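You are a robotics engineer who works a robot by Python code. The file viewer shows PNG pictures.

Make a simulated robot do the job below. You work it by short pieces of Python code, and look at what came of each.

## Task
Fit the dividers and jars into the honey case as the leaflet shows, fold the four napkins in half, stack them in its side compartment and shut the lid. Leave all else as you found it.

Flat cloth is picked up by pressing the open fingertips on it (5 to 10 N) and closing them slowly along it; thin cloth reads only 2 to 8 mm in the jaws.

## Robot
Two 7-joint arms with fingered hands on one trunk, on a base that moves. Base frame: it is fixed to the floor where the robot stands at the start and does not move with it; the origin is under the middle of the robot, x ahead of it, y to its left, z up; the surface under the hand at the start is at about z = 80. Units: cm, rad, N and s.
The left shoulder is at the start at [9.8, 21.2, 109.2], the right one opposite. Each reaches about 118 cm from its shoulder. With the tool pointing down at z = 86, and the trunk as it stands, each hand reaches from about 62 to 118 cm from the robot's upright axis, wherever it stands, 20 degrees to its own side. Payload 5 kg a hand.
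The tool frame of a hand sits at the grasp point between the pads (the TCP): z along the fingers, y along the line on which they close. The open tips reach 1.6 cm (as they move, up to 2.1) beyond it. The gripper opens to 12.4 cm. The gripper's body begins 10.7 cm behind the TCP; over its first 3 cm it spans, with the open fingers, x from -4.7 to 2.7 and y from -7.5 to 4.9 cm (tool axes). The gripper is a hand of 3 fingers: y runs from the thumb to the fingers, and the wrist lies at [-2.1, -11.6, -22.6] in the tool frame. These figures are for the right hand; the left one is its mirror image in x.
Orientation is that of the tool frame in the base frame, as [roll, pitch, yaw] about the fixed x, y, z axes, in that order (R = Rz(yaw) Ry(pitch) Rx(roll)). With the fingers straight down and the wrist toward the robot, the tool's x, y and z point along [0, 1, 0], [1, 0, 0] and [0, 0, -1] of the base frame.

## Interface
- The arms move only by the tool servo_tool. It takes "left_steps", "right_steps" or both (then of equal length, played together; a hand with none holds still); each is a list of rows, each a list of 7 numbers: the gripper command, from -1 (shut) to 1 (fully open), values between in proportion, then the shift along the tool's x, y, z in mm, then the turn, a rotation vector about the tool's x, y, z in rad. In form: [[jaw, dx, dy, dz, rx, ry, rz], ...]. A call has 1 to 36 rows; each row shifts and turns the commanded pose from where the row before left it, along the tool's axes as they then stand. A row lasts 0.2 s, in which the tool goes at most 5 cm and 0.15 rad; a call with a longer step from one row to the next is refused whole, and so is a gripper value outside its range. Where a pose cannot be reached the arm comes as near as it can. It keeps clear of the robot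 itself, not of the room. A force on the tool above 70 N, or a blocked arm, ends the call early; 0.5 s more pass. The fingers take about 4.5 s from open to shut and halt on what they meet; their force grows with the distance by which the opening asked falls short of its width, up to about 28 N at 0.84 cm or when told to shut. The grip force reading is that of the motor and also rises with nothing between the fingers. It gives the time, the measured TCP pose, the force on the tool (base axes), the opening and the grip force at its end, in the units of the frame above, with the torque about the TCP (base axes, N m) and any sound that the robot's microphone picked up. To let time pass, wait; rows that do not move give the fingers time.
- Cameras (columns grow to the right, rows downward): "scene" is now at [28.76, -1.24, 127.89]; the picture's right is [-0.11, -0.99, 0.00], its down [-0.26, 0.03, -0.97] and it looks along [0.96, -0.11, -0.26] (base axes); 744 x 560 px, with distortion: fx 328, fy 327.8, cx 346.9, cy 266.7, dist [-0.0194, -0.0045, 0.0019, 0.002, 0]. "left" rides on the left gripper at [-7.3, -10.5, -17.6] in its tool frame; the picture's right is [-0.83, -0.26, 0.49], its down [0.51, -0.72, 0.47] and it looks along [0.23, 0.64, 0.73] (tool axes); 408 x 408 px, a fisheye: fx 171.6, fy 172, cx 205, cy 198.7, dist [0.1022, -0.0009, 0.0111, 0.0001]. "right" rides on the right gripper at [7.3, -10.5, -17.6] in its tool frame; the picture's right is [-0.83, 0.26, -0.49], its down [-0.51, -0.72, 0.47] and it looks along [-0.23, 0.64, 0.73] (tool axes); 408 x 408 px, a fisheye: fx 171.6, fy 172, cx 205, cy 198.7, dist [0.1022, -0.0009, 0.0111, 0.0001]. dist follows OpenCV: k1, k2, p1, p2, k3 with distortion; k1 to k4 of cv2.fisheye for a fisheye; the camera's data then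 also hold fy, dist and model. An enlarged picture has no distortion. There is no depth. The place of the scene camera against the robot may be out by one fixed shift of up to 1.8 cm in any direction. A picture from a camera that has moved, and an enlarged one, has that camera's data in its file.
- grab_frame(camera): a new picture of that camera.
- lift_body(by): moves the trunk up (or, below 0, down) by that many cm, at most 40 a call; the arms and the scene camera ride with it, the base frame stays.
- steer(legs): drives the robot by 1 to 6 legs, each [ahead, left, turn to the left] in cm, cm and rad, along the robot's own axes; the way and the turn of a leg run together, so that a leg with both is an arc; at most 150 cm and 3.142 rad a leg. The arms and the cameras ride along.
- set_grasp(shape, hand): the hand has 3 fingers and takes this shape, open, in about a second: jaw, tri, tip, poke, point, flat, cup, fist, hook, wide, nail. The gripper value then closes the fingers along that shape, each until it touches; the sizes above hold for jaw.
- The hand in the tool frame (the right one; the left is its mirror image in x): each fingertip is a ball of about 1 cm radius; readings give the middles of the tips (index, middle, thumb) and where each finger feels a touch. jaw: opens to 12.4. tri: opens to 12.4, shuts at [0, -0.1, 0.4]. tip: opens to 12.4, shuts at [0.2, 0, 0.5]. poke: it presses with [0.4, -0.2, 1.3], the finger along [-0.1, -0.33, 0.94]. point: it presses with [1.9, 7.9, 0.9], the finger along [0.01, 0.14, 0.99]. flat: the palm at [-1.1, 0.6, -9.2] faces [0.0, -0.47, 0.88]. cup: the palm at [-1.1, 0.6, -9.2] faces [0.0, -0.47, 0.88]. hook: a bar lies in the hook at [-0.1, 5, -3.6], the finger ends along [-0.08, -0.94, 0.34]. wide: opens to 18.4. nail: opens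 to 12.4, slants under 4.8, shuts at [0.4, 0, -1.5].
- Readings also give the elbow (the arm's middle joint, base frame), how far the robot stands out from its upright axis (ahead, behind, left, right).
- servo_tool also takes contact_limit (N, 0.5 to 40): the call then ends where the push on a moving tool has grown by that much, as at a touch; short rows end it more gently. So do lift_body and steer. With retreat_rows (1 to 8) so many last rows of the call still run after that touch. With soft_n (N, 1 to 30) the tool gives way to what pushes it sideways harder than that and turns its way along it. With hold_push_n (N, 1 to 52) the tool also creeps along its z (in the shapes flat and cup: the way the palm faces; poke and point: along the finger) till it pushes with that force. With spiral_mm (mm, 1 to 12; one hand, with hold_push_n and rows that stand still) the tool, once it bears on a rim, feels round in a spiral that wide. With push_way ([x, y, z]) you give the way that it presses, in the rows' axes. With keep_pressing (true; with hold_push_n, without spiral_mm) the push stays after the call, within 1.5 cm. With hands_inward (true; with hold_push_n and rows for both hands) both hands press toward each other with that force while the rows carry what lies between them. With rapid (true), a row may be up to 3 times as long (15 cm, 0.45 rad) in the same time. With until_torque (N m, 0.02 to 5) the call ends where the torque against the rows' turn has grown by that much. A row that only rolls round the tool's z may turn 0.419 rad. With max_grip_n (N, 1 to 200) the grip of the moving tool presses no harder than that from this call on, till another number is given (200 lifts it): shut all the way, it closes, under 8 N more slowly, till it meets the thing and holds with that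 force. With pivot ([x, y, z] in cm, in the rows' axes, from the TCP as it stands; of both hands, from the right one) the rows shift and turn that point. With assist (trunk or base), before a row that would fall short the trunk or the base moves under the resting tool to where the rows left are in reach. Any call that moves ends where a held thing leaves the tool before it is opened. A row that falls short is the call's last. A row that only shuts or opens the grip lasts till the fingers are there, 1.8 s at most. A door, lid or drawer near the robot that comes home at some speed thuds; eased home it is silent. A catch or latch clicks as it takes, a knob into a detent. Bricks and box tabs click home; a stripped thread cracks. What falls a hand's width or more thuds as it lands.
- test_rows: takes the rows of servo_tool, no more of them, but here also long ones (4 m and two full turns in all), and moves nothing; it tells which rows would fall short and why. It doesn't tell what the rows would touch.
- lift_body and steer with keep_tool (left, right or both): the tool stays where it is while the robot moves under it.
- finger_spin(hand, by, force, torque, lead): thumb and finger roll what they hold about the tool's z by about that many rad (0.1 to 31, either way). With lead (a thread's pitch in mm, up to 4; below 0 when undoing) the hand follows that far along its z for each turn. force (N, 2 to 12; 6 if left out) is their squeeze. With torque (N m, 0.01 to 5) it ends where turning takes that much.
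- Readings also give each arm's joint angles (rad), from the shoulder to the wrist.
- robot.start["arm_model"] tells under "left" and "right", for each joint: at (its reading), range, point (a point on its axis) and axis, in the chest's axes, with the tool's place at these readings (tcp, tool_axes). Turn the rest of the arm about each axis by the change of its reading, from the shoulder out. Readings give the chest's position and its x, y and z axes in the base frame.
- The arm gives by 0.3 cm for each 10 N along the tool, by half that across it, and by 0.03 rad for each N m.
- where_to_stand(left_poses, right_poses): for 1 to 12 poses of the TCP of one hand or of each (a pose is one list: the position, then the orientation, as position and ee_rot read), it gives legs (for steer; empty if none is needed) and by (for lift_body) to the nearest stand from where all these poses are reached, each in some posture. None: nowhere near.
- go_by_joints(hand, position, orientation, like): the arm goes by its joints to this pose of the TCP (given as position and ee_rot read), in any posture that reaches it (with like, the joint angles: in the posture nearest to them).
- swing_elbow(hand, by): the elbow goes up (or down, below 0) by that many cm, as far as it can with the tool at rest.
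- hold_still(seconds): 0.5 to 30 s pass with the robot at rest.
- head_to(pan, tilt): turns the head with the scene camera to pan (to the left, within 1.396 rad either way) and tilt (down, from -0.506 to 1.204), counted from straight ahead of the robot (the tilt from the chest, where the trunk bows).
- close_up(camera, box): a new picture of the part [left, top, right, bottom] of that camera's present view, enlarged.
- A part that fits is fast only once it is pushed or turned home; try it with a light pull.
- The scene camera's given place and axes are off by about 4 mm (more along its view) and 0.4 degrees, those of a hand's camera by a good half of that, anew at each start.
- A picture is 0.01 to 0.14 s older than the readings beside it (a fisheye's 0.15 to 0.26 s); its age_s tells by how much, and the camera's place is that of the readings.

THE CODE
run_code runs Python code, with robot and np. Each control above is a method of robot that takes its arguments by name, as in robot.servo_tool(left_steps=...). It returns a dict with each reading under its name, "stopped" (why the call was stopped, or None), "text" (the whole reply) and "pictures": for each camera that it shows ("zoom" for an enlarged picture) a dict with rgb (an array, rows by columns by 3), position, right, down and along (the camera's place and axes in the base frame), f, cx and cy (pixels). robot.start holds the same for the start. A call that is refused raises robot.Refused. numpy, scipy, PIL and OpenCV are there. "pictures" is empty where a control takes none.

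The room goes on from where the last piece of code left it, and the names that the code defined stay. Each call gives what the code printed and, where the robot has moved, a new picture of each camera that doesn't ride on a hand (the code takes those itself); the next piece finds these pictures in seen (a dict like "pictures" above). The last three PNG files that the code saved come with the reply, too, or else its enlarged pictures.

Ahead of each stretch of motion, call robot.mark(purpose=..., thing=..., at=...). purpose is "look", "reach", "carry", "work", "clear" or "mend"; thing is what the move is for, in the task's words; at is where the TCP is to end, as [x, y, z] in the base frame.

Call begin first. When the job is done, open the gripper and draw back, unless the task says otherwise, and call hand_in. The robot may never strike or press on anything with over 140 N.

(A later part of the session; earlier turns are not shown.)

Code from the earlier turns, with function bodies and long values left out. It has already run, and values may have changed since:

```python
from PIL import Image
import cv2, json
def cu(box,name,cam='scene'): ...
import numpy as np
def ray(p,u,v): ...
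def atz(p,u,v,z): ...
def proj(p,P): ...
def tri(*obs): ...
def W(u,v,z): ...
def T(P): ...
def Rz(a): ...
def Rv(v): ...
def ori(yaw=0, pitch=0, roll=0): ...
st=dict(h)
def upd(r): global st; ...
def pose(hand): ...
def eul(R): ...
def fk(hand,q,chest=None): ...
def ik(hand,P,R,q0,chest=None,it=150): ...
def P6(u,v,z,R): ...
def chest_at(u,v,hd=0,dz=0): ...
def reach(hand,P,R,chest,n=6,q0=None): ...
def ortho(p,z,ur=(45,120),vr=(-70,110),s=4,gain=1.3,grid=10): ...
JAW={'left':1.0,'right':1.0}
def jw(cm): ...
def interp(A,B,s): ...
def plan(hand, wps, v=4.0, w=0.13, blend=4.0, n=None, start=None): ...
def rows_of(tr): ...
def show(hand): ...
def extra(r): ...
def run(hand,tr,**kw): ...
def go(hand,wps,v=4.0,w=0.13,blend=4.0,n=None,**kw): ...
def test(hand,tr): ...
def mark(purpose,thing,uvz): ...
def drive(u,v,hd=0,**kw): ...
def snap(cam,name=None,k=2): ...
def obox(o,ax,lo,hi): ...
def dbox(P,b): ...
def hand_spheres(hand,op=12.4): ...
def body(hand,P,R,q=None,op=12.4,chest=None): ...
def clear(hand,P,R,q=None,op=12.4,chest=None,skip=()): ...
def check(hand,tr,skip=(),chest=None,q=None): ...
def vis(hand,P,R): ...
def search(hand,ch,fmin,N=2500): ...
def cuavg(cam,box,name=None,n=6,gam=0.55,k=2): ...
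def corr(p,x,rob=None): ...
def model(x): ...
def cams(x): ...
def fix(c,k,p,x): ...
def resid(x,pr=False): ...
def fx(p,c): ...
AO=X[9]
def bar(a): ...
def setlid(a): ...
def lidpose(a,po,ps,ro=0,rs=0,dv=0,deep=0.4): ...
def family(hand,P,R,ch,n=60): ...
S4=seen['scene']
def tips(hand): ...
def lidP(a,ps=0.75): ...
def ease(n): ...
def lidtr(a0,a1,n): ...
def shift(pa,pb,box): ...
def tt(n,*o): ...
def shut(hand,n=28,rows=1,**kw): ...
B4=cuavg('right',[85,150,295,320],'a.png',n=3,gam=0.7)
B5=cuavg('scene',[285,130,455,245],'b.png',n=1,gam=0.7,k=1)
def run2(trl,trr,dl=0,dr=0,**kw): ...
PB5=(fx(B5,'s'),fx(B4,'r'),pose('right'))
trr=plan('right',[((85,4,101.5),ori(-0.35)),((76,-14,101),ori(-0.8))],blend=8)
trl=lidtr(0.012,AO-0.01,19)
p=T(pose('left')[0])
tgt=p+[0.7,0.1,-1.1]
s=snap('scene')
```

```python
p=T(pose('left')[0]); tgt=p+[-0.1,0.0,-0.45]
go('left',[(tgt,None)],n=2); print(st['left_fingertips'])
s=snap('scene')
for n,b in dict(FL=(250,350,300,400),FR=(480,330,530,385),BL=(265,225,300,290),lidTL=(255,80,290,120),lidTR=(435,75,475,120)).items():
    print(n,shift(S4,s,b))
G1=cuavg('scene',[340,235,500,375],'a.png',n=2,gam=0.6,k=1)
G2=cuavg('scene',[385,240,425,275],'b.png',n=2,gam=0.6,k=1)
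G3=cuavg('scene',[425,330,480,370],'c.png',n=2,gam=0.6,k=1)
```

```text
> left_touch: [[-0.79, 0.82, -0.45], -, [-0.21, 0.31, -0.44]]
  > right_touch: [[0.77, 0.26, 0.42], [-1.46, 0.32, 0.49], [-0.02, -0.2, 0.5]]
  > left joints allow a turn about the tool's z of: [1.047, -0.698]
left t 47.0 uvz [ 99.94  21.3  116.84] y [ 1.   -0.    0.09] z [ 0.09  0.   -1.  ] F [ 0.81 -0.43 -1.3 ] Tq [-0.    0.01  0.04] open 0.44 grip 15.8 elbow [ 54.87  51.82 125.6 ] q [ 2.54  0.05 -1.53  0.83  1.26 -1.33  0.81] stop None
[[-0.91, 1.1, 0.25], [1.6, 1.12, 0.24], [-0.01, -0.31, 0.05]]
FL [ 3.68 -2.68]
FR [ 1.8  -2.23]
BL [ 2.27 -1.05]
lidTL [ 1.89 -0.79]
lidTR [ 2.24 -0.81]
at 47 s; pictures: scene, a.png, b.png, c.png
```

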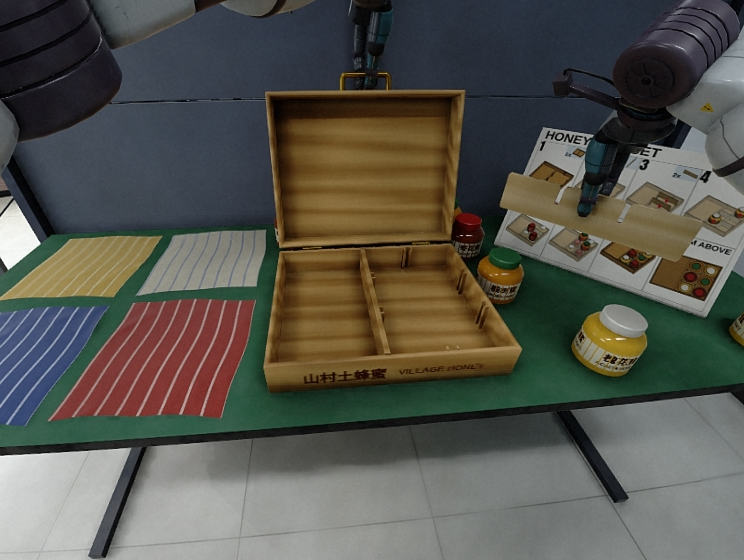

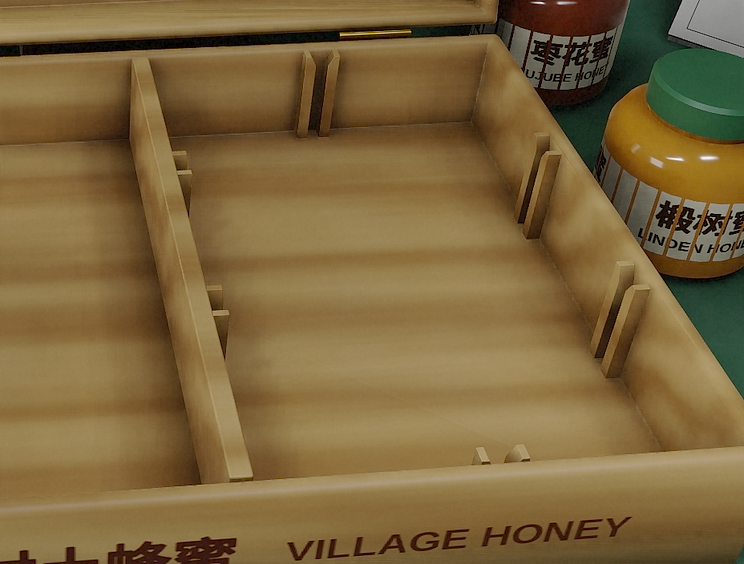

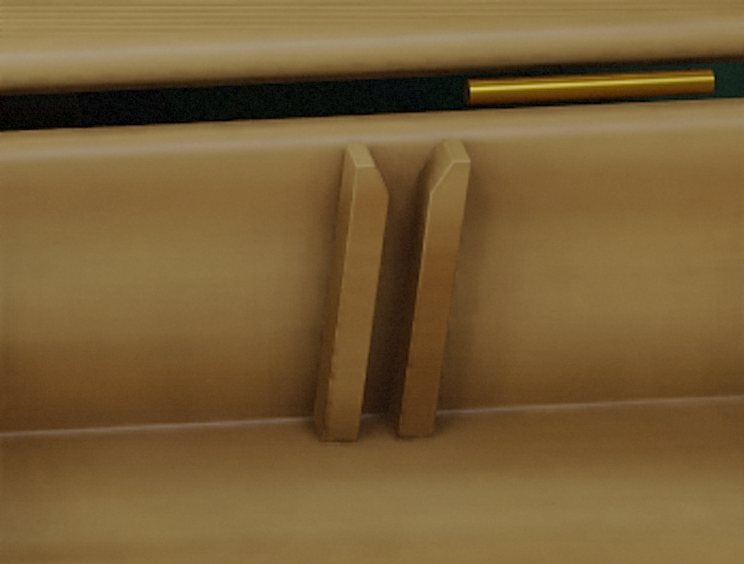

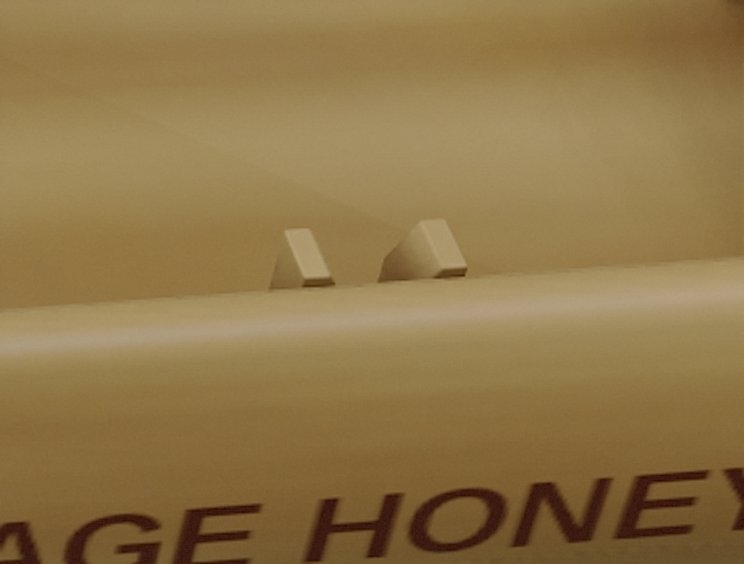

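```python
g1,g2,g3=[fx(g,'s') for g in(G1,G2,G3)]
gr=T(atz(g2,406,153,86.05)); gf=T(atz(g3,375.5,249,86.05)); print('rear',gr,'front',gf,'yaw',np.arctan2(*(gr-gf)[[1,0]]))
print('floor z?',[T(atz(g2,378,439,z)) for z in(80.4,80.7,81)])
print('right guides',T(atz(g1,547,143,86.05)),T(atz(g1,634,275,86.05)),'left guides',T(atz(g1,181,162,86.05)),T(atz(g1,217,299,86.05)))
def inhand(p,ps):
    q=dict(p); P,R=ps
    q['position']=R.T@(p['position']-P)
    for n in('right','down','along'): q[n]=R.T@p[n]
    return q
b5,b4=inhand(PB5[0],PB5[2]),inhand(PB5[1],PB5[2])
def aty(p,u,v,y):
    o,d=ray(p,u,v); return o+d*(y-o[1])/d[1]
print('hand',[aty(b4,u,v,-0.22) for u,v in[(150,137),(137,146),(129,232),(138,248),(360,321),(374,327),(767,507),(648,523)]])
print('scene',[aty(b5,u,v,-0.22) for u,v in[(231,283),(428,284),(623,219),(604,341),(598,349),(618,211),(330,210)]])
H1=cuavg('scene',[490,155,720,285],'a.png',n=1,gam=0.7,k=1)
H2=cuavg('right',[85,150,295,320],'b.png',n=3,gam=0.7)
```

```text
rear [87.82 12.35 86.05] front [59.63 12.33 86.05] yaw 0.0007262170421474854
floor z? [array([87.81, 12.19, 80.4 ]), array([87.41, 12.32, 80.7 ]), array([87.  , 12.45, 81.  ])]
right guides [78.67  3.15 86.05] [68.84  3.09 86.05] left guides [78.66 21.54 86.05] [68.9  21.52 86.05]
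hand [array([13.56, -0.22, -2.18]), array([13.95, -0.22, -1.39]), array([14.14, -0.22,  4.2 ]), array([13.76, -0.22,  5.1 ]), array([ 4.84, -0.22,  1.66]), array([ 4.25, -0.22,  1.54]), array([-14.69,  -0.22,  -1.11]), array([-14.66,  -0.22,   6.13])]
scene [array([ 4.36, -0.22,  1.37]), array([-5.45, -0.22,  1.59]), array([-14.84,  -0.22,  -1.57]), array([-14.83,  -0.22,   4.83]), array([-14.58,  -0.22,   5.27]), array([-14.53,  -0.22,  -1.97]), array([-0.42, -0.22, -2.21])]
at 47 s; pictures: a.png, b.png
```

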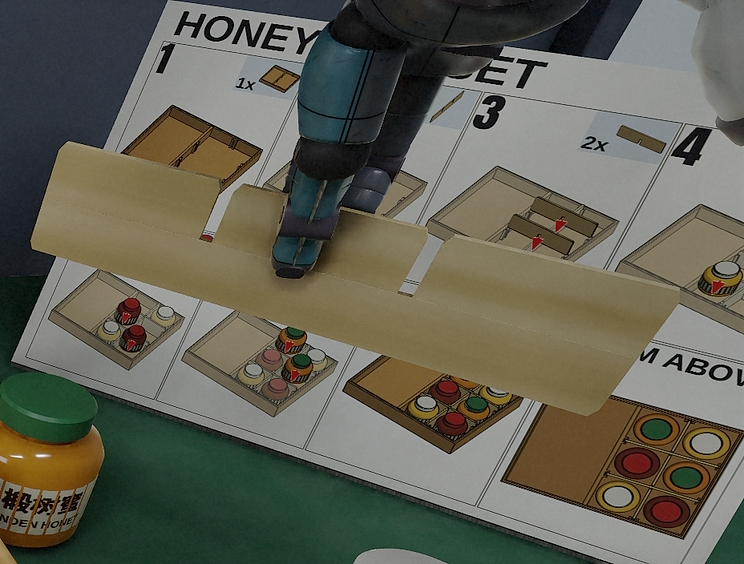

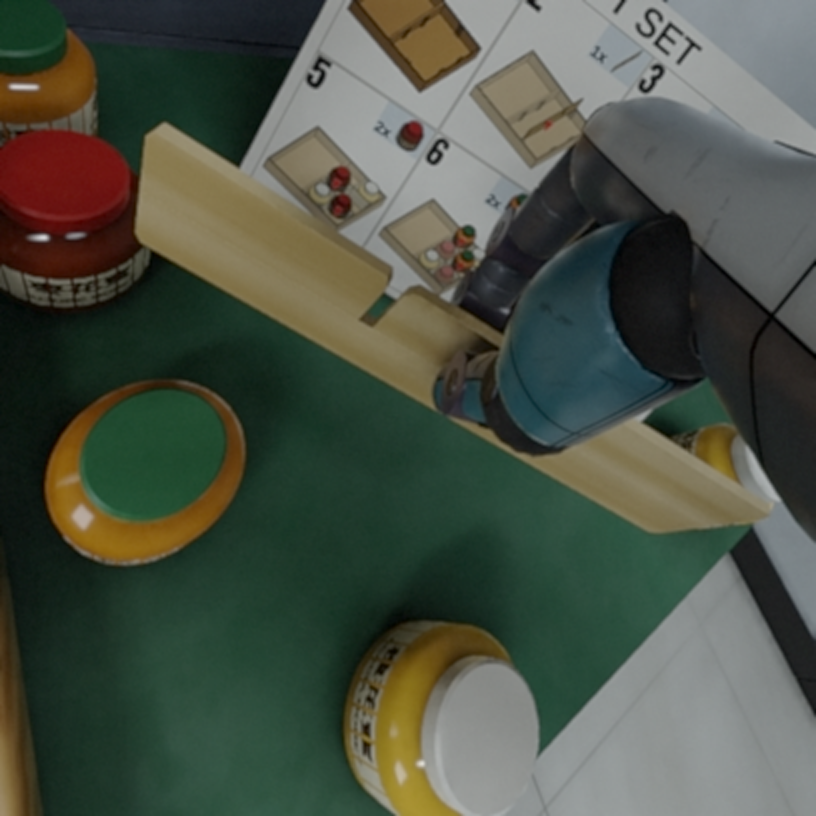

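```python
R_=ori(-np.pi/2)
tr=plan('right',[((74.5,7,99),ori(-1.45)),((74.15,12.35,92.3),R_)],blend=5,v=3.5)
check('right',tr)
mark('carry','long divider',(74.15,12.35,92.3))
run('right',tr)
H1=cuavg('scene',[375,195,500,375],'a.png',n=1,gam=0.65,k=1)
H2=cuavg('right',[85,150,295,320],'b.png',n=3,gam=0.7)
```

```text
10 rows; ik err 0.03 {'case': 4.8} q [ 2.5   0.61 -1.85  1.77 -1.64  2.   -0.5 ]
  > left_touch: [-, [1.15, 0.69, -0.27], [-0.16, 0.52, -0.35]]
  > right_touch: [[0.95, 0.27, 0.39], [-1.52, 0.25, 0.48], [0.06, -0.18, 0.4]]
  > right joints allow a turn about the tool's z of: [3.84, -2.269]
right t 49.7 uvz [74.25 12.39 92.32] y [-0. -1.  0.] z [ 0. -0. -1.] F [-0.19 -0.61 -0.8 ] Tq [ 0.08 -0.01  0.03] open 0.0 grip 21.8 elbow [ 48.86 -12.51 124.69] q [ 2.61  0.57 -2.    1.77 -1.57  1.9  -0.5 ] stop None
at 50 s; pictures: scene, a.png, b.png
```

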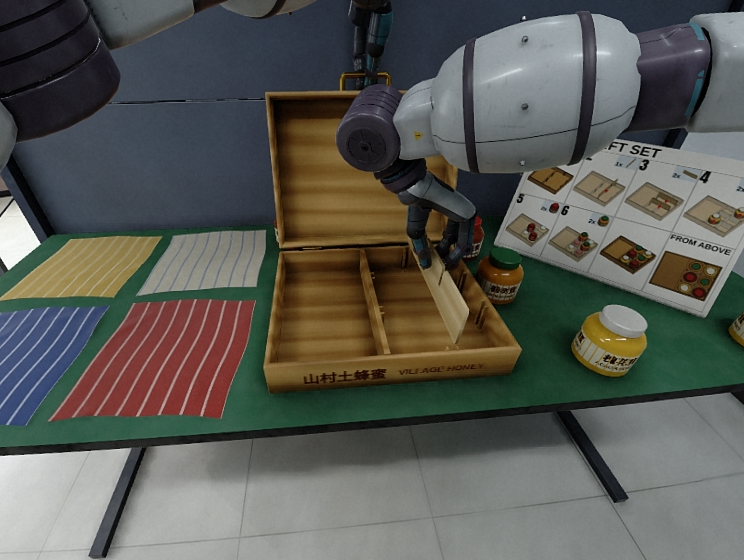

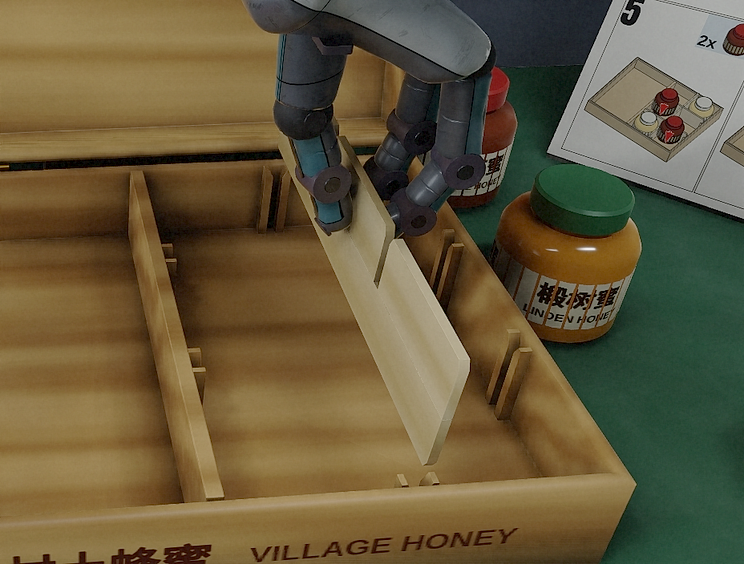

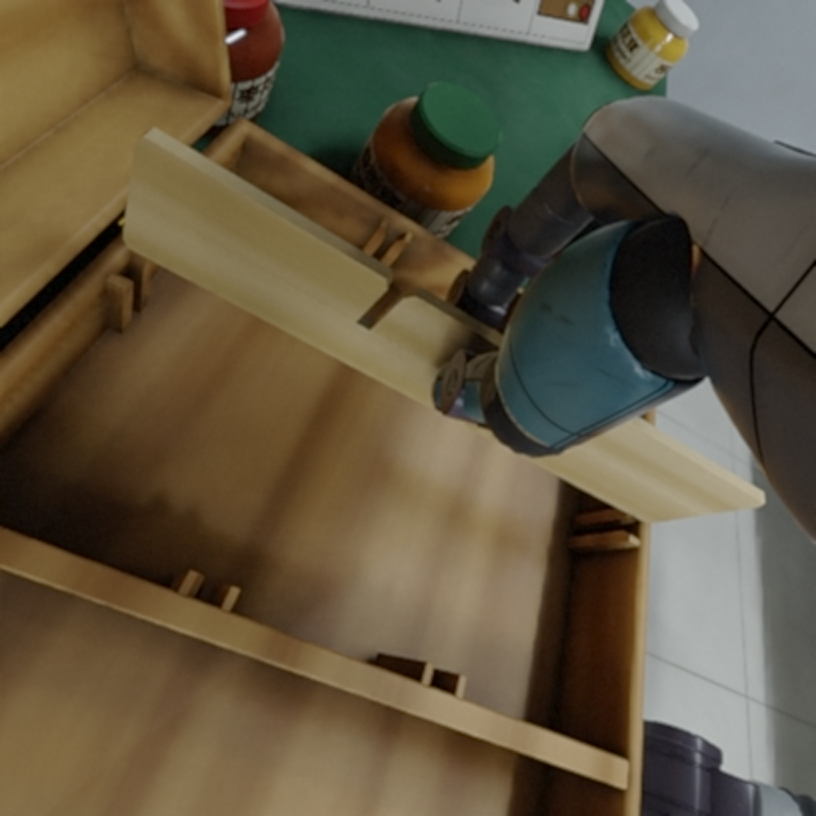

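```python
h1,h2=fx(H1,'s'),fx(H2,'r'); Rr=snap('right')
def boxat(p,P,s):
    c=proj(p,[P])[0]; return [c[0]-s,c[1]-s,c[0]+s,c[1]+s]
def pxof(z,u,v,full):
    o,d=ray(z,u,v); return proj(full,[o+d*30])[0]
cf=pxof(H2,635,525,Rr); cr=pxof(H2,128,265,Rr)
F1=cuavg('right',[cf[0]-17,cf[1]-17,cf[0]+17,cf[1]+17],n=4,gam=0.6,k=1); F2=cuavg('right',[cr[0]-17,cr[1]-17,cr[0]+17,cr[1]+17],n=4,gam=0.6,k=1)
Image.fromarray(cv2.resize(np.hstack([F2['rgb'],F1['rgb']]),None,fx=1.5,fy=1.5,interpolation=cv2.INTER_CUBIC)).save('a.png')
F3=cuavg('scene',[425,322,485,367],'b.png',n=2,gam=0.6,k=1); F4=cuavg('scene',[383,215,443,270],'c.png',n=2,gam=0.6,k=1)
show('left'); print(st['left_fingertips'])
```

```text
left t 49.7 uvz [ 99.93  21.3  116.74] y [ 1.   -0.    0.09] z [ 0.09  0.   -1.  ] F [-0.09 -0.04 -3.5 ] Tq [-0.01  0.02  0.04] open 0.14 grip 15.6 elbow [ 54.83  51.91 125.7 ] q [ 2.54  0.05 -1.53  0.83  1.27 -1.32  0.81] stop None
[[-0.88, 1.16, 0.38], [1.48, 1.05, 0.31], [0.09, -0.09, 0.13]]
at 50 s; pictures: a.png, b.png, c.png
```

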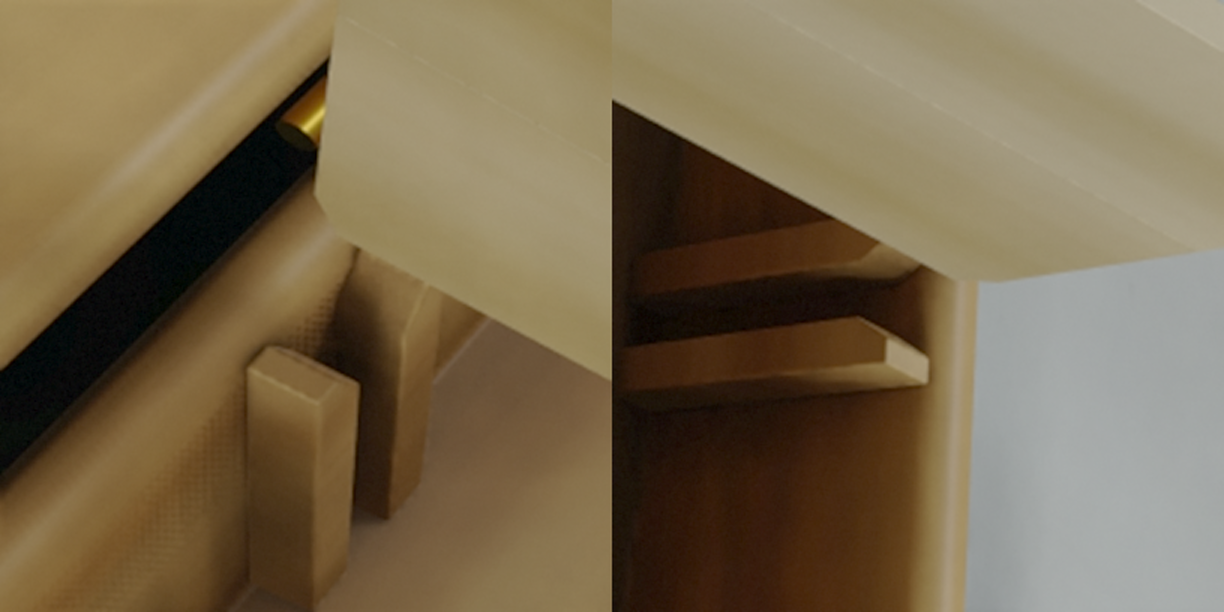

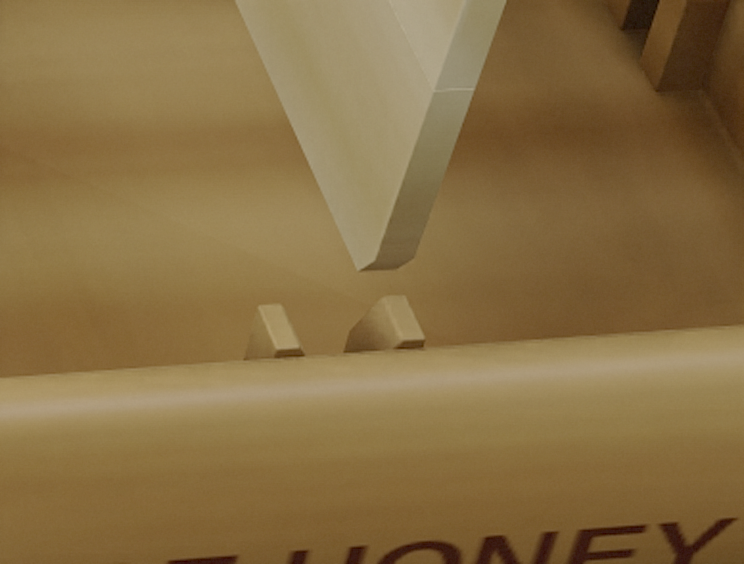

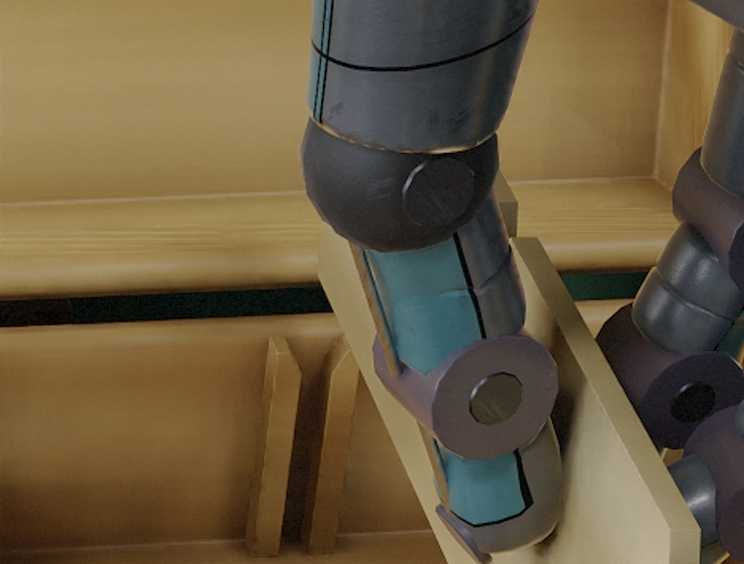

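```python
f1,f2,f3,f4=fx(F1,'r'),fx(F2,'r'),fx(F3,'s'),fx(F4,'s')
a=tt('plate F bot',(f3,359,270),(f1,232,186.7)); b=tt('plate F end',(f3,375,262),(f1,255.3,188))
c=tt('guide F in',(f3,258,305),(f1,181.3,243.3)); d=tt('guide F wall',(f3,277,350),(f1,210.7,256.7))
e=tt('plate R end',(f4,318,279),(f2,210,130)); f=tt('guide R in',(f4,272,355),(f2,213.3,268.7)); g=tt('guide R wall',(f4,270,337),(f2,164.7,246.7))
print('front: plate end - wall',b-d,' rear',e-g)
print('guide outer width',T(atz(f3,258,305,86.05))-T(atz(f3,405,295,86.05)),'plate thick',T(atz(f3,375,262,b[2]))-T(atz(f3,414,259,b[2])))
tt('plate F top',(h1,463,361),(h2,765,500))
tt('plate F mid',(f3,435,91),(f1,(1195-612)/1.5,251/1.5))
```

```text
plate F bot [59.92 12.42 86.53] [0.31, 0.31]
plate F end [59.7  12.39 86.91] [0.32, 0.32]
guide F in [60.24 13.44 85.65] [0.33, 0.33]
guide F wall [59.53 13.43 85.65] [0.32, 0.32]
plate R end [88.73 12.3  87.04] [0.14, 0.14]
guide R in [87.8  13.46 85.73] [0.22, 0.22]
guide R wall [88.49 13.41 85.74] [0.29, 0.29]
front: plate end - wall [ 0.17 -1.04  1.26]  rear [ 0.25 -1.12  1.3 ]
guide outer width [0.   1.86 0.  ] plate thick [-0.    0.49  0.  ]
plate F top [59.67 12.06 93.53] [0.3, 0.3]
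plate F mid [59.6  12.31 89.92] [0.32, 0.32]
at 50 s; pictures: none, as the robot has not moved
```

```python
p=T(pose('right')[0]); R_=ori(-np.pi/2+0.003,0.04); t0=p+[-0.21,0.58,-0.4]
mark('carry','long divider',t0+[0,0,-6.2])
tr=plan('right',[(t0,R_)],n=2); tr+=plan('right',[(t0+[0,0,-6.6],None)],n=12,start=tr[-1])[1:]
run('right',tr,contact_limit=6)
H1=cuavg('scene',[375,195,500,375],'a.png',n=1,gam=0.65,k=1)
H2=cuavg('right',[85,150,295,320],'b.png',n=3,gam=0.7)
```

```text
> left_touch: [[-0.71, 0.97, -0.34], [1.21, 0.76, -0.32], [-0.16, 0.38, -0.44]]
  > right_touch: [[0.99, 0.3, 0.45], [-1.49, 0.31, 0.5], [0.07, -0.27, 0.38]]
  > right joints allow a turn about the tool's z of: [3.665, -2.269]
  > stopped in row 7 (right hand): the force on the tool changed by as much as was asked; the commanded pose now lies on the row's line, as far along as the tool got
right t 51.6 uvz [74.18 12.94 90.51] y [-0.   -1.    0.04] z [-0.   -0.04 -1.  ] F [ 2.77 -0.2   0.8 ] Tq [-0.03  0.03  0.  ] open 0.0 grip 22.2 elbow [ 49.53 -10.42 125.71] q [ 2.63  0.52 -2.08  1.76 -1.55  1.86 -0.47] stop stopped in row 7 (right hand): the force on the tool changed by as much as was asked; the commanded pose now lies on the row's line, as far along as the tool got
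at 52 s; pictures: scene, a.png, b.png
```

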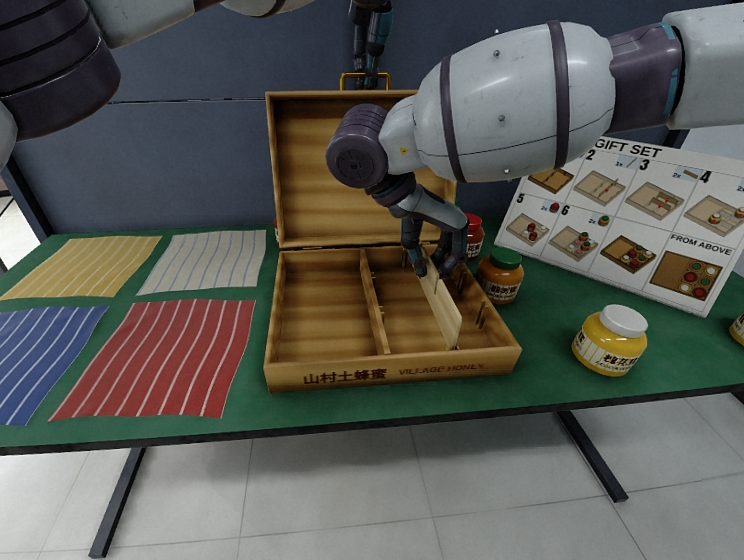

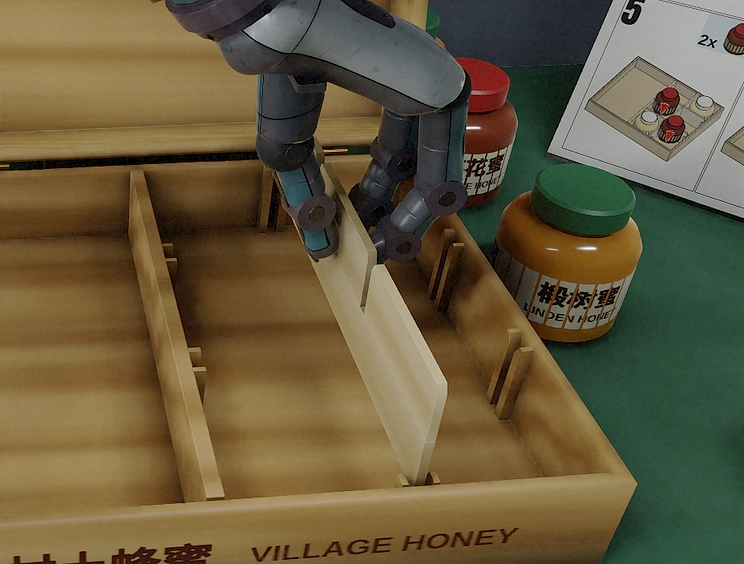

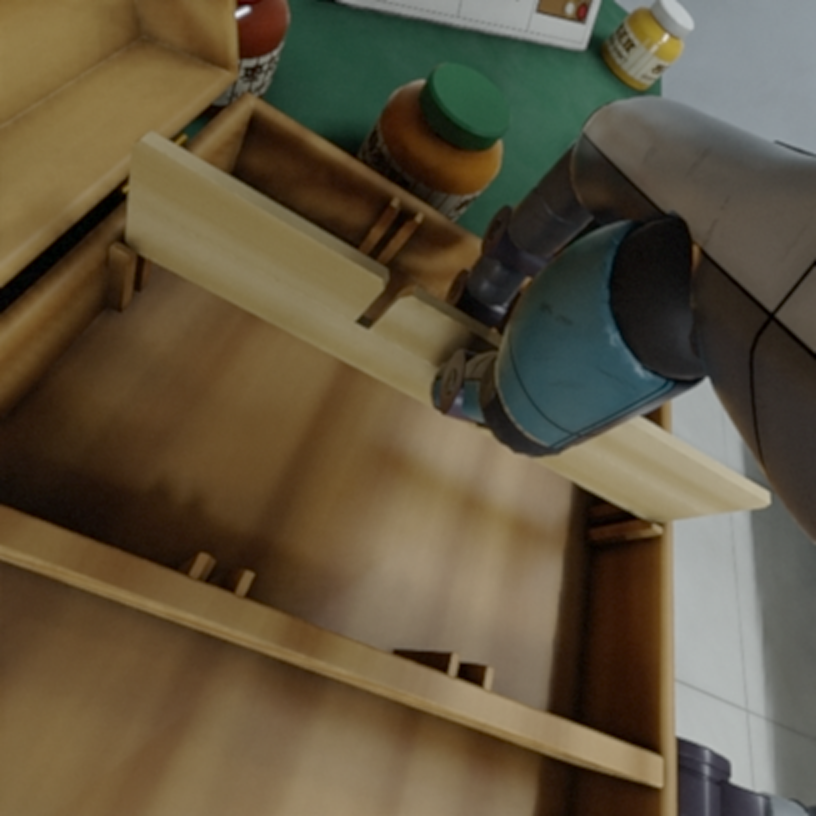

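```python
def ends(pts,name,s=17,cam='right',k=1.5):
    zs=[cuavg(cam,[c[0]-s,c[1]-s,c[0]+s,c[1]+s],n=4,gam=0.6,k=1) for c in pts]
    out=[]
    for z in zs:
        z['rgb']=cv2.resize(z['rgb'],None,fx=k,fy=k,interpolation=cv2.INTER_CUBIC); z['f']*=k; z['cx']=(z['cx']+.5)*k-.5; z['cy']=(z['cy']+.5)*k-.5
    Image.fromarray(np.hstack([z['rgb'] for z in zs])).save(name)
    return [fx(z,cam) for z in zs]
f2,f1=ends([cr,cf],'a.png')
F3=cuavg('scene',[425,322,485,367],'b.png',n=2,gam=0.6,k=1); F4=cuavg('scene',[383,215,443,270],'c.png',n=2,gam=0.6,k=1)
```

```text
at 52 s; pictures: a.png, b.png, c.png
```

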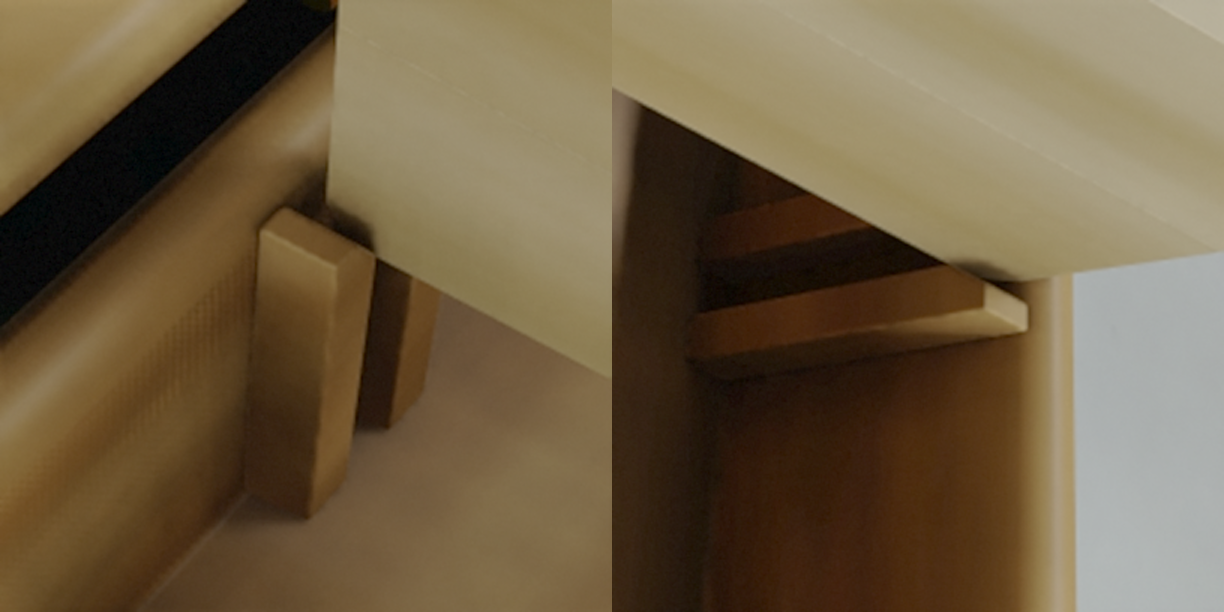

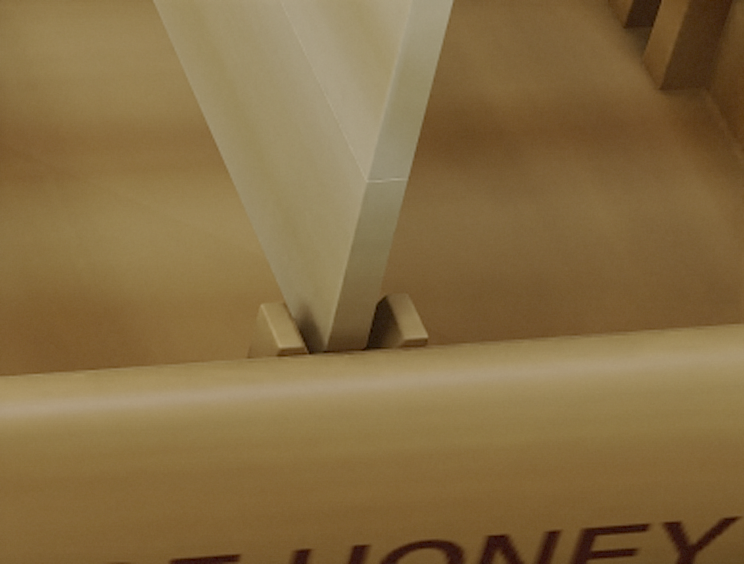

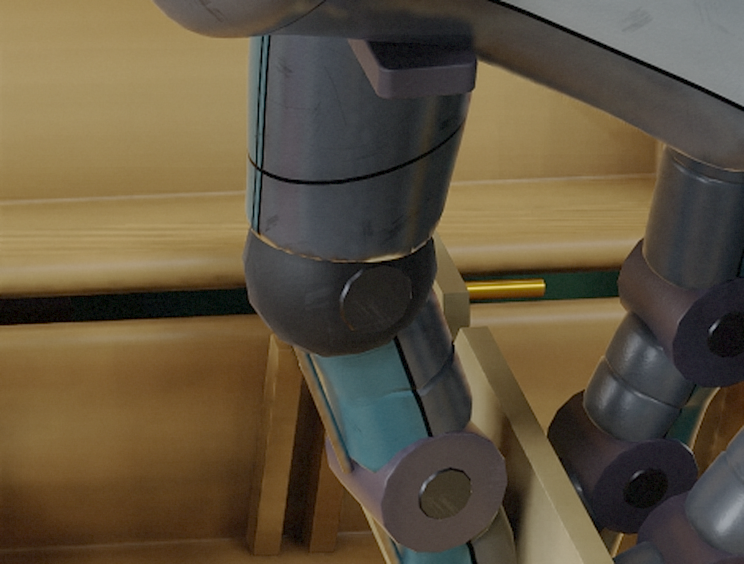

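```python
p=T(pose('right')[0]); t0=p+[0.14,0.0,-0.15]
tr=plan('right',[(t0,None)],n=1); tr+=plan('right',[(t0+[0,0,-5.1],None)],n=10,start=tr[-1])[1:]
run('right',tr,contact_limit=8)
H1=cuavg('scene',[375,195,500,375],'a.png',n=1,gam=0.65,k=1)
H2=cuavg('right',[85,150,295,320],'b.png',n=3,gam=0.7)
```

```text
> left_touch: [[-0.8, 0.96, -0.23], [1.36, 0.86, -0.43], [-0.21, 0.44, -0.46]]
  > right_touch: [[0.87, 0.3, 0.37], [-1.47, 0.3, 0.51], [0.18, -0.18, 0.45]]
  > right joints allow a turn about the tool's z of: [3.84, -2.269]
  > stopped in row 11 (right hand): the force on the tool changed by as much as was asked; the commanded pose now lies on the row's line, as far along as the tool got
right t 54.8 uvz [74.18 12.84 85.69] y [-0.   -1.    0.04] z [-0.   -0.04 -1.  ] F [-0.76 -2.98  1.5 ] Tq [0.04 0.05 0.04] open 0.03 grip 22.0 elbow [ 50.67 -10.3  123.  ] q [ 2.56  0.52 -2.09  1.77 -1.59  1.82 -0.44] stop stopped in row 11 (right hand): the force on the tool changed by as much as was asked; the commanded pose now lies on the row's line, as far along as the tool got
at 55 s; pictures: scene, a.png, b.png
```

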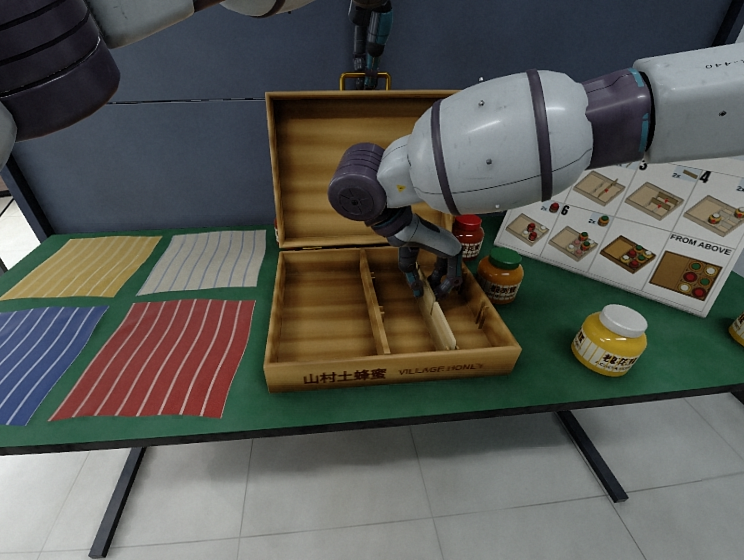

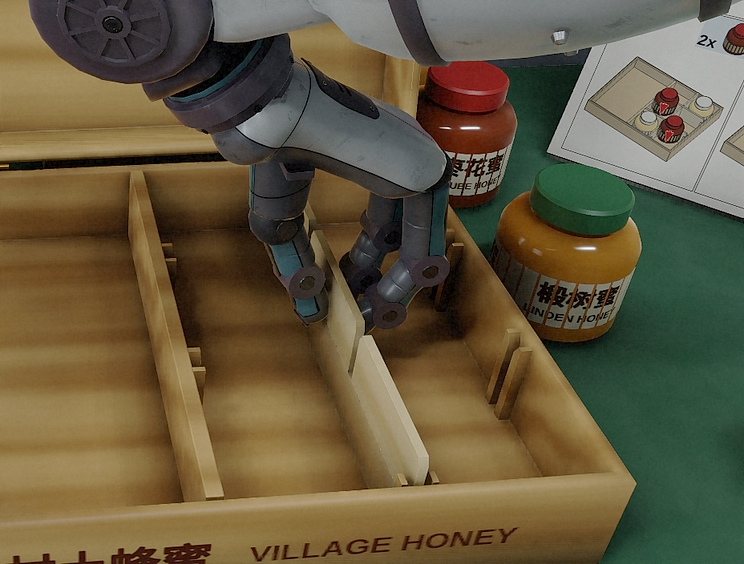

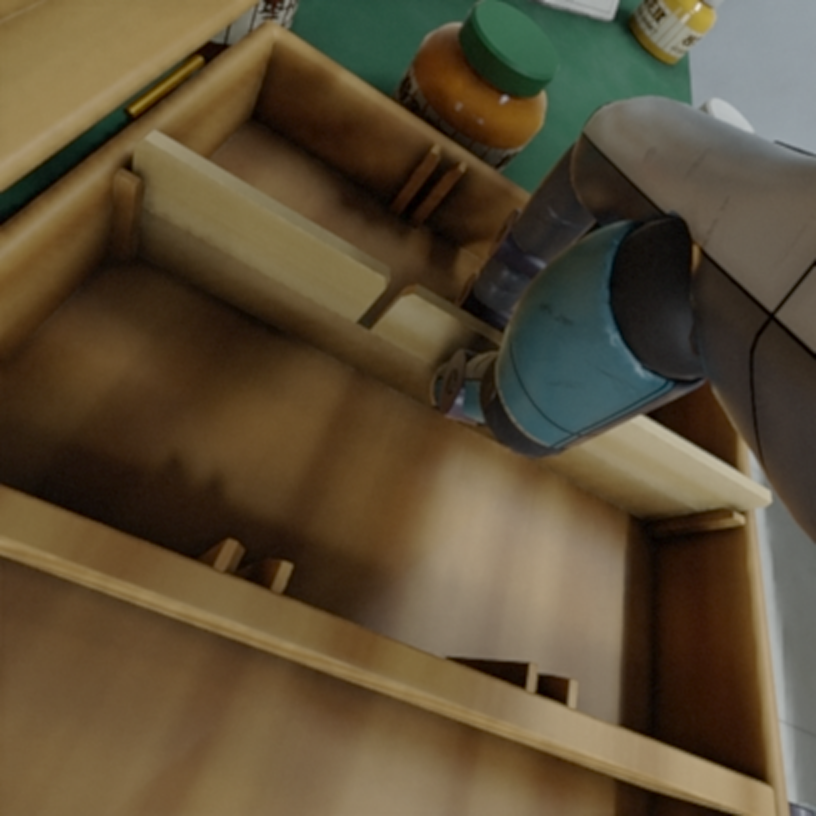

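```python
BT=np.array([0,0.55,-1.3]); p,R=pose('left'); LOFF=T(p+R@BT)-bar(AO); LOFF2=np.array([0.45,-0.4,0.0]); print(LOFF)
def check2(trl,trr,dl,dr,alist):
    n=max(len(trl)+dl,len(trr)+dr); ql,qr=st['left_joint angles'],st['right_joint angles']; out=[]
    for i in range(n):
        il=int(np.clip(i-dl,0,len(trl)-1)); ir=int(np.clip(i-dr,0,len(trr)-1)); setlid(alist[il])
        ql=ik('left',*trl[il][:2],ql)[0]; qr=ik('right',*trr[ir][:2],qr)[0]
        c=clear('right',*trr[ir][:2],qr,(trr[ir][2]+1)*6.19); Cl_,rl_=body('left',*trl[il][:2],ql,1); Cr_,rr_=body('right',*trr[ir][:2],qr,3)
        out.append((c['lid'],c['leaf'],(np.linalg.norm(Cl_[:,None]-Cr_[None],axis=2)-rl_[:,None]-rr_[None]).min()))
    out=np.array(out); print('lid',out[:,0].round(0),'leaf',out[:,1].min().round(1),'arms',out[:,2].min().round(1))
def hold(tr,n): return [tr[-1]]*n
def fetch_plan(urack,vr=22.6,wait=9):
    p=T(pose('right')[0])
    t1=plan('right',[(p+[0,0,9],None,jw(3.2)),(p*[1,0,0]+[1,-6,101],None),((80,-15,104),ori(-0.35),jw(3.2))],blend=5)
    t2=plan('right',[((92,5,103),None),((urack,vr,92.5),ori(-0.017),jw(3.0))],start=t1[-1],blend=10)
    dl=len(t1)-4; trl=lidtr(AO,0.03,18); al=[AO]+list(AO+(0.03-AO)*ease(18))
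    trr=t1+hold(t1,wait)+t2[1:]
    check2(trl,trr,dl,0,al); print(len(trr),dl+len(trl)); return trl,trr,dl
mark('clear','long divider',(74.2,12.8,95))
r=upd(robot.servo_tool(right_steps=[[jw(3.0),0,0,0,0,0,0]])); JAW['right']=jw(3.0); show('right')
trl,trr,dl=fetch_plan(101.3)
H2=cuavg('right',[85,150,295,320],'b.png',n=3,gam=0.7)
```

```text
[ 0.58 -0.41 -0.14]
right t 56.4 uvz [74.24 12.94 85.65] y [-0.   -1.    0.04] z [-0.   -0.04 -1.  ] F [ 0.13 -0.06  0.2 ] Tq [0.03 0.02 0.  ] open 2.99 grip 0.1 elbow [ 50.67 -10.3  123.  ] q [ 2.56  0.52 -2.09  1.76 -1.59  1.82 -0.44] stop None
lid [ 9. 10. 10. 11. 12. 12. 12. 12. 13. 14. 16. 17. 18. 19. 19. 19. 18. 17. 14. 11.  9.  8.  8.  8.  9. 12. 14. 15. 13. 12. 11. 11. 10.  9.  8.  7.  7.
  8.  8.  9.] leaf 16.3 arms 7.0
40 33
at 56 s; pictures: scene, b.png
```

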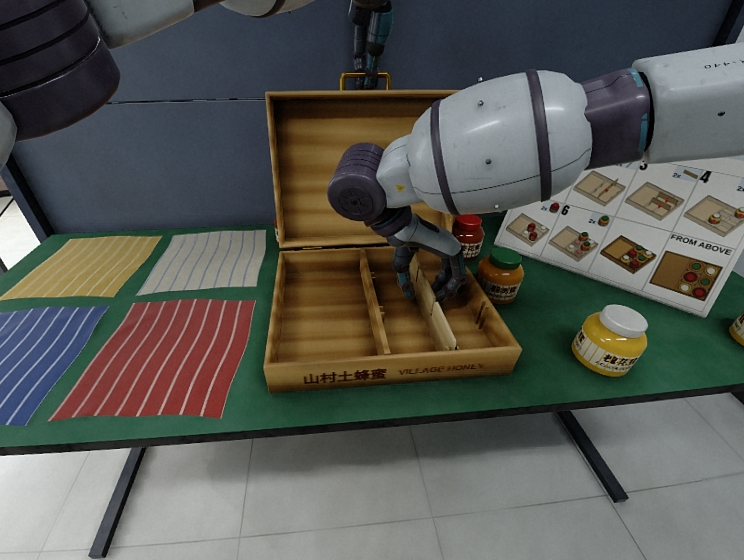

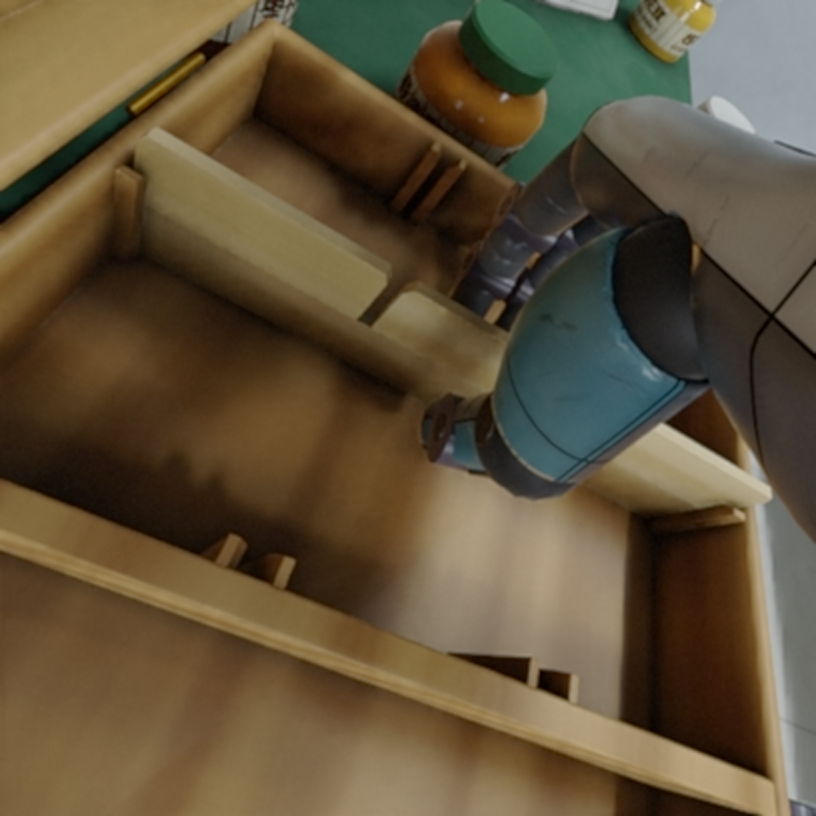

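```python
def out_and_shut():
    p=T(pose('right')[0])
    t1=plan('right',[(p+[0,0,9],None,jw(3.2)),(p*[1,0,0]+[1,-6,101],None),((80,-15,104),ori(-0.35),jw(3.2))],blend=5)
    dl=len(t1)-5; trl=lidtr(AO,0.035,19); al=[AO]+list(AO+(0.035-AO)*ease(19))
    check2(trl,t1,dl,0,al)
    mark('work','lid',T(trl[-1][0]))
    run2(trl,t1,dl=dl); setlid(0.035); print(st['left_fingertips'])
out_and_shut()
L5=cuavg('left',[90,120,350,320],'a.png',n=2,gam=0.7)
```

```text
lid [ 9. 10. 10. 11. 12. 12. 12. 12. 13. 14. 16. 17. 18. 19. 19. 18. 16. 14. 12. 10.  9.  8.  8.  9. 10. 12. 15. 16. 17. 18. 19. 19. 20.] leaf 16.3 arms 7.0
  > left joints allow a turn about the tool's z of: [0.524, -0.349]
  > right joints allow a turn about the tool's z of: [2.269, -0.524]
left t 63.2 uvz [56.03 21.33 88.32] y [0.74 0.   0.67] z [ 0.67 -0.   -0.74] F [ 2.92 -0.04 -3.4 ] Tq [-0.02 -0.02  0.08] open 0.07 grip 16.1 elbow [ 54.33  48.28 126.62] q [ 2.61 -0.04 -2.18  2.43  0.56 -2.01  2.55] stop None
right t 63.2 uvz [ 79.97 -15.02 104.01] y [ 0.94 -0.34  0.  ] z [ 0. -0. -1.] F [-0.11  0.28 -0.4 ] Tq [-0.06 -0.07 -0.03] open 3.2 grip 0.1 elbow [ 29.56 -32.34 117.  ] q [ 2.59  1.19 -1.71  1.72 -1.89  1.36 -2.24] stop None
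[[-0.88, 1.16, 0.38], [1.49, 0.9, 0.35], [0.04, -0.09, 0.07]]
at 63 s; pictures: scene, a.png
```

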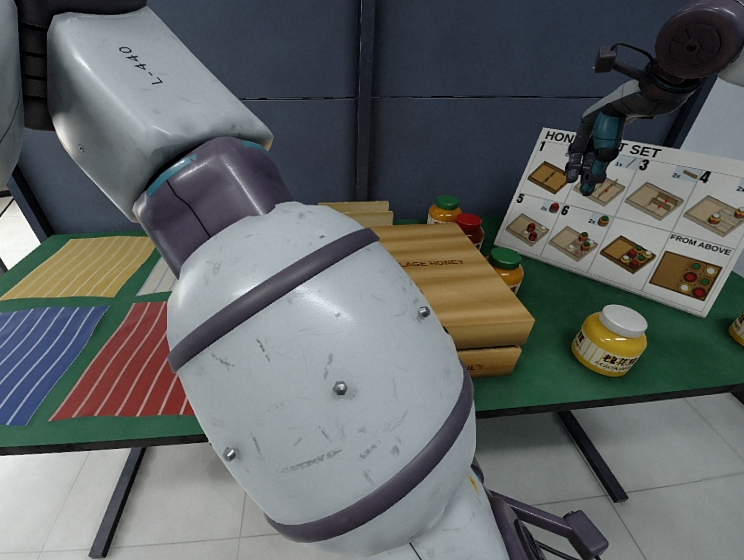

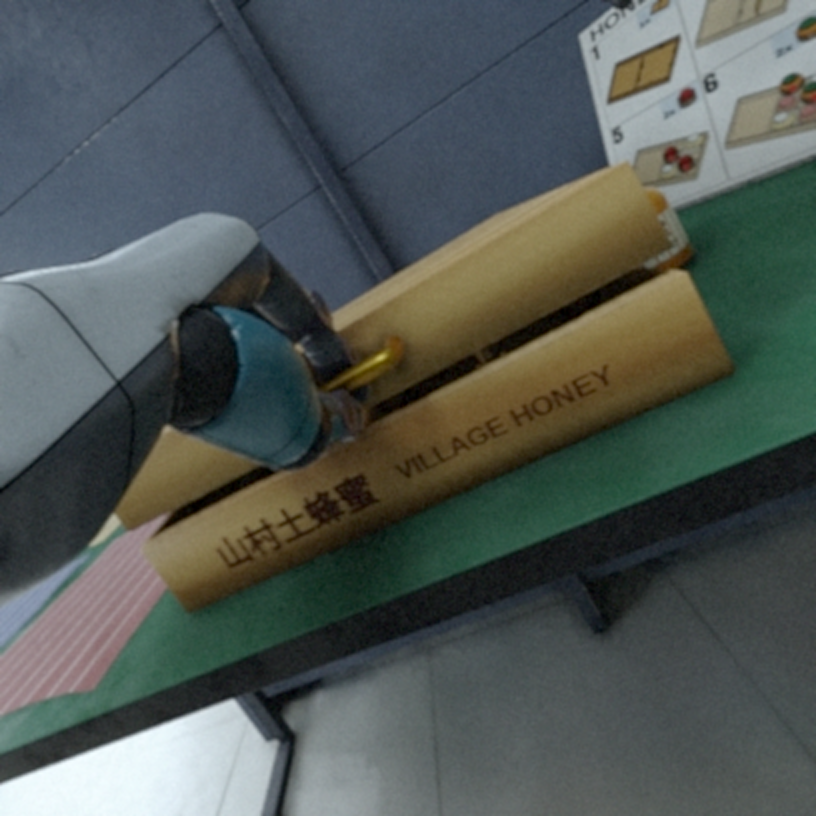

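```python
R_=ori(-0.017)
tr=plan('right',[((93,6,102),None),((101.3,19.65,92.5),R_,jw(3.0))],blend=10)
check('right',tr)
mark('reach','short divider',(101.3,19.65,86.6))
run('right',tr)
B1=cuavg('right',[85,150,295,320],'a.png',n=3,gam=0.7)
```

```text
13 rows; ik err 0.03 {} q [ 2.34  0.47 -1.71  1.18 -1.89  1.09 -2.31]
  > right joints allow a turn about the tool's z of: [1.571, -0.349]
right t 66.3 uvz [101.27  19.65  92.54] y [ 1.   -0.02 -0.01] z [-0.01 -0.   -1.  ] F [-0.13  0.06 -0.2 ] Tq [-0.   -0.08 -0.01] open 3.13 grip 0.2 elbow [ 53.63  -7.74 115.3 ] q [ 2.33  0.47 -1.7   1.18 -1.89  1.09 -2.31] stop None
at 66 s; pictures: scene, a.png
```

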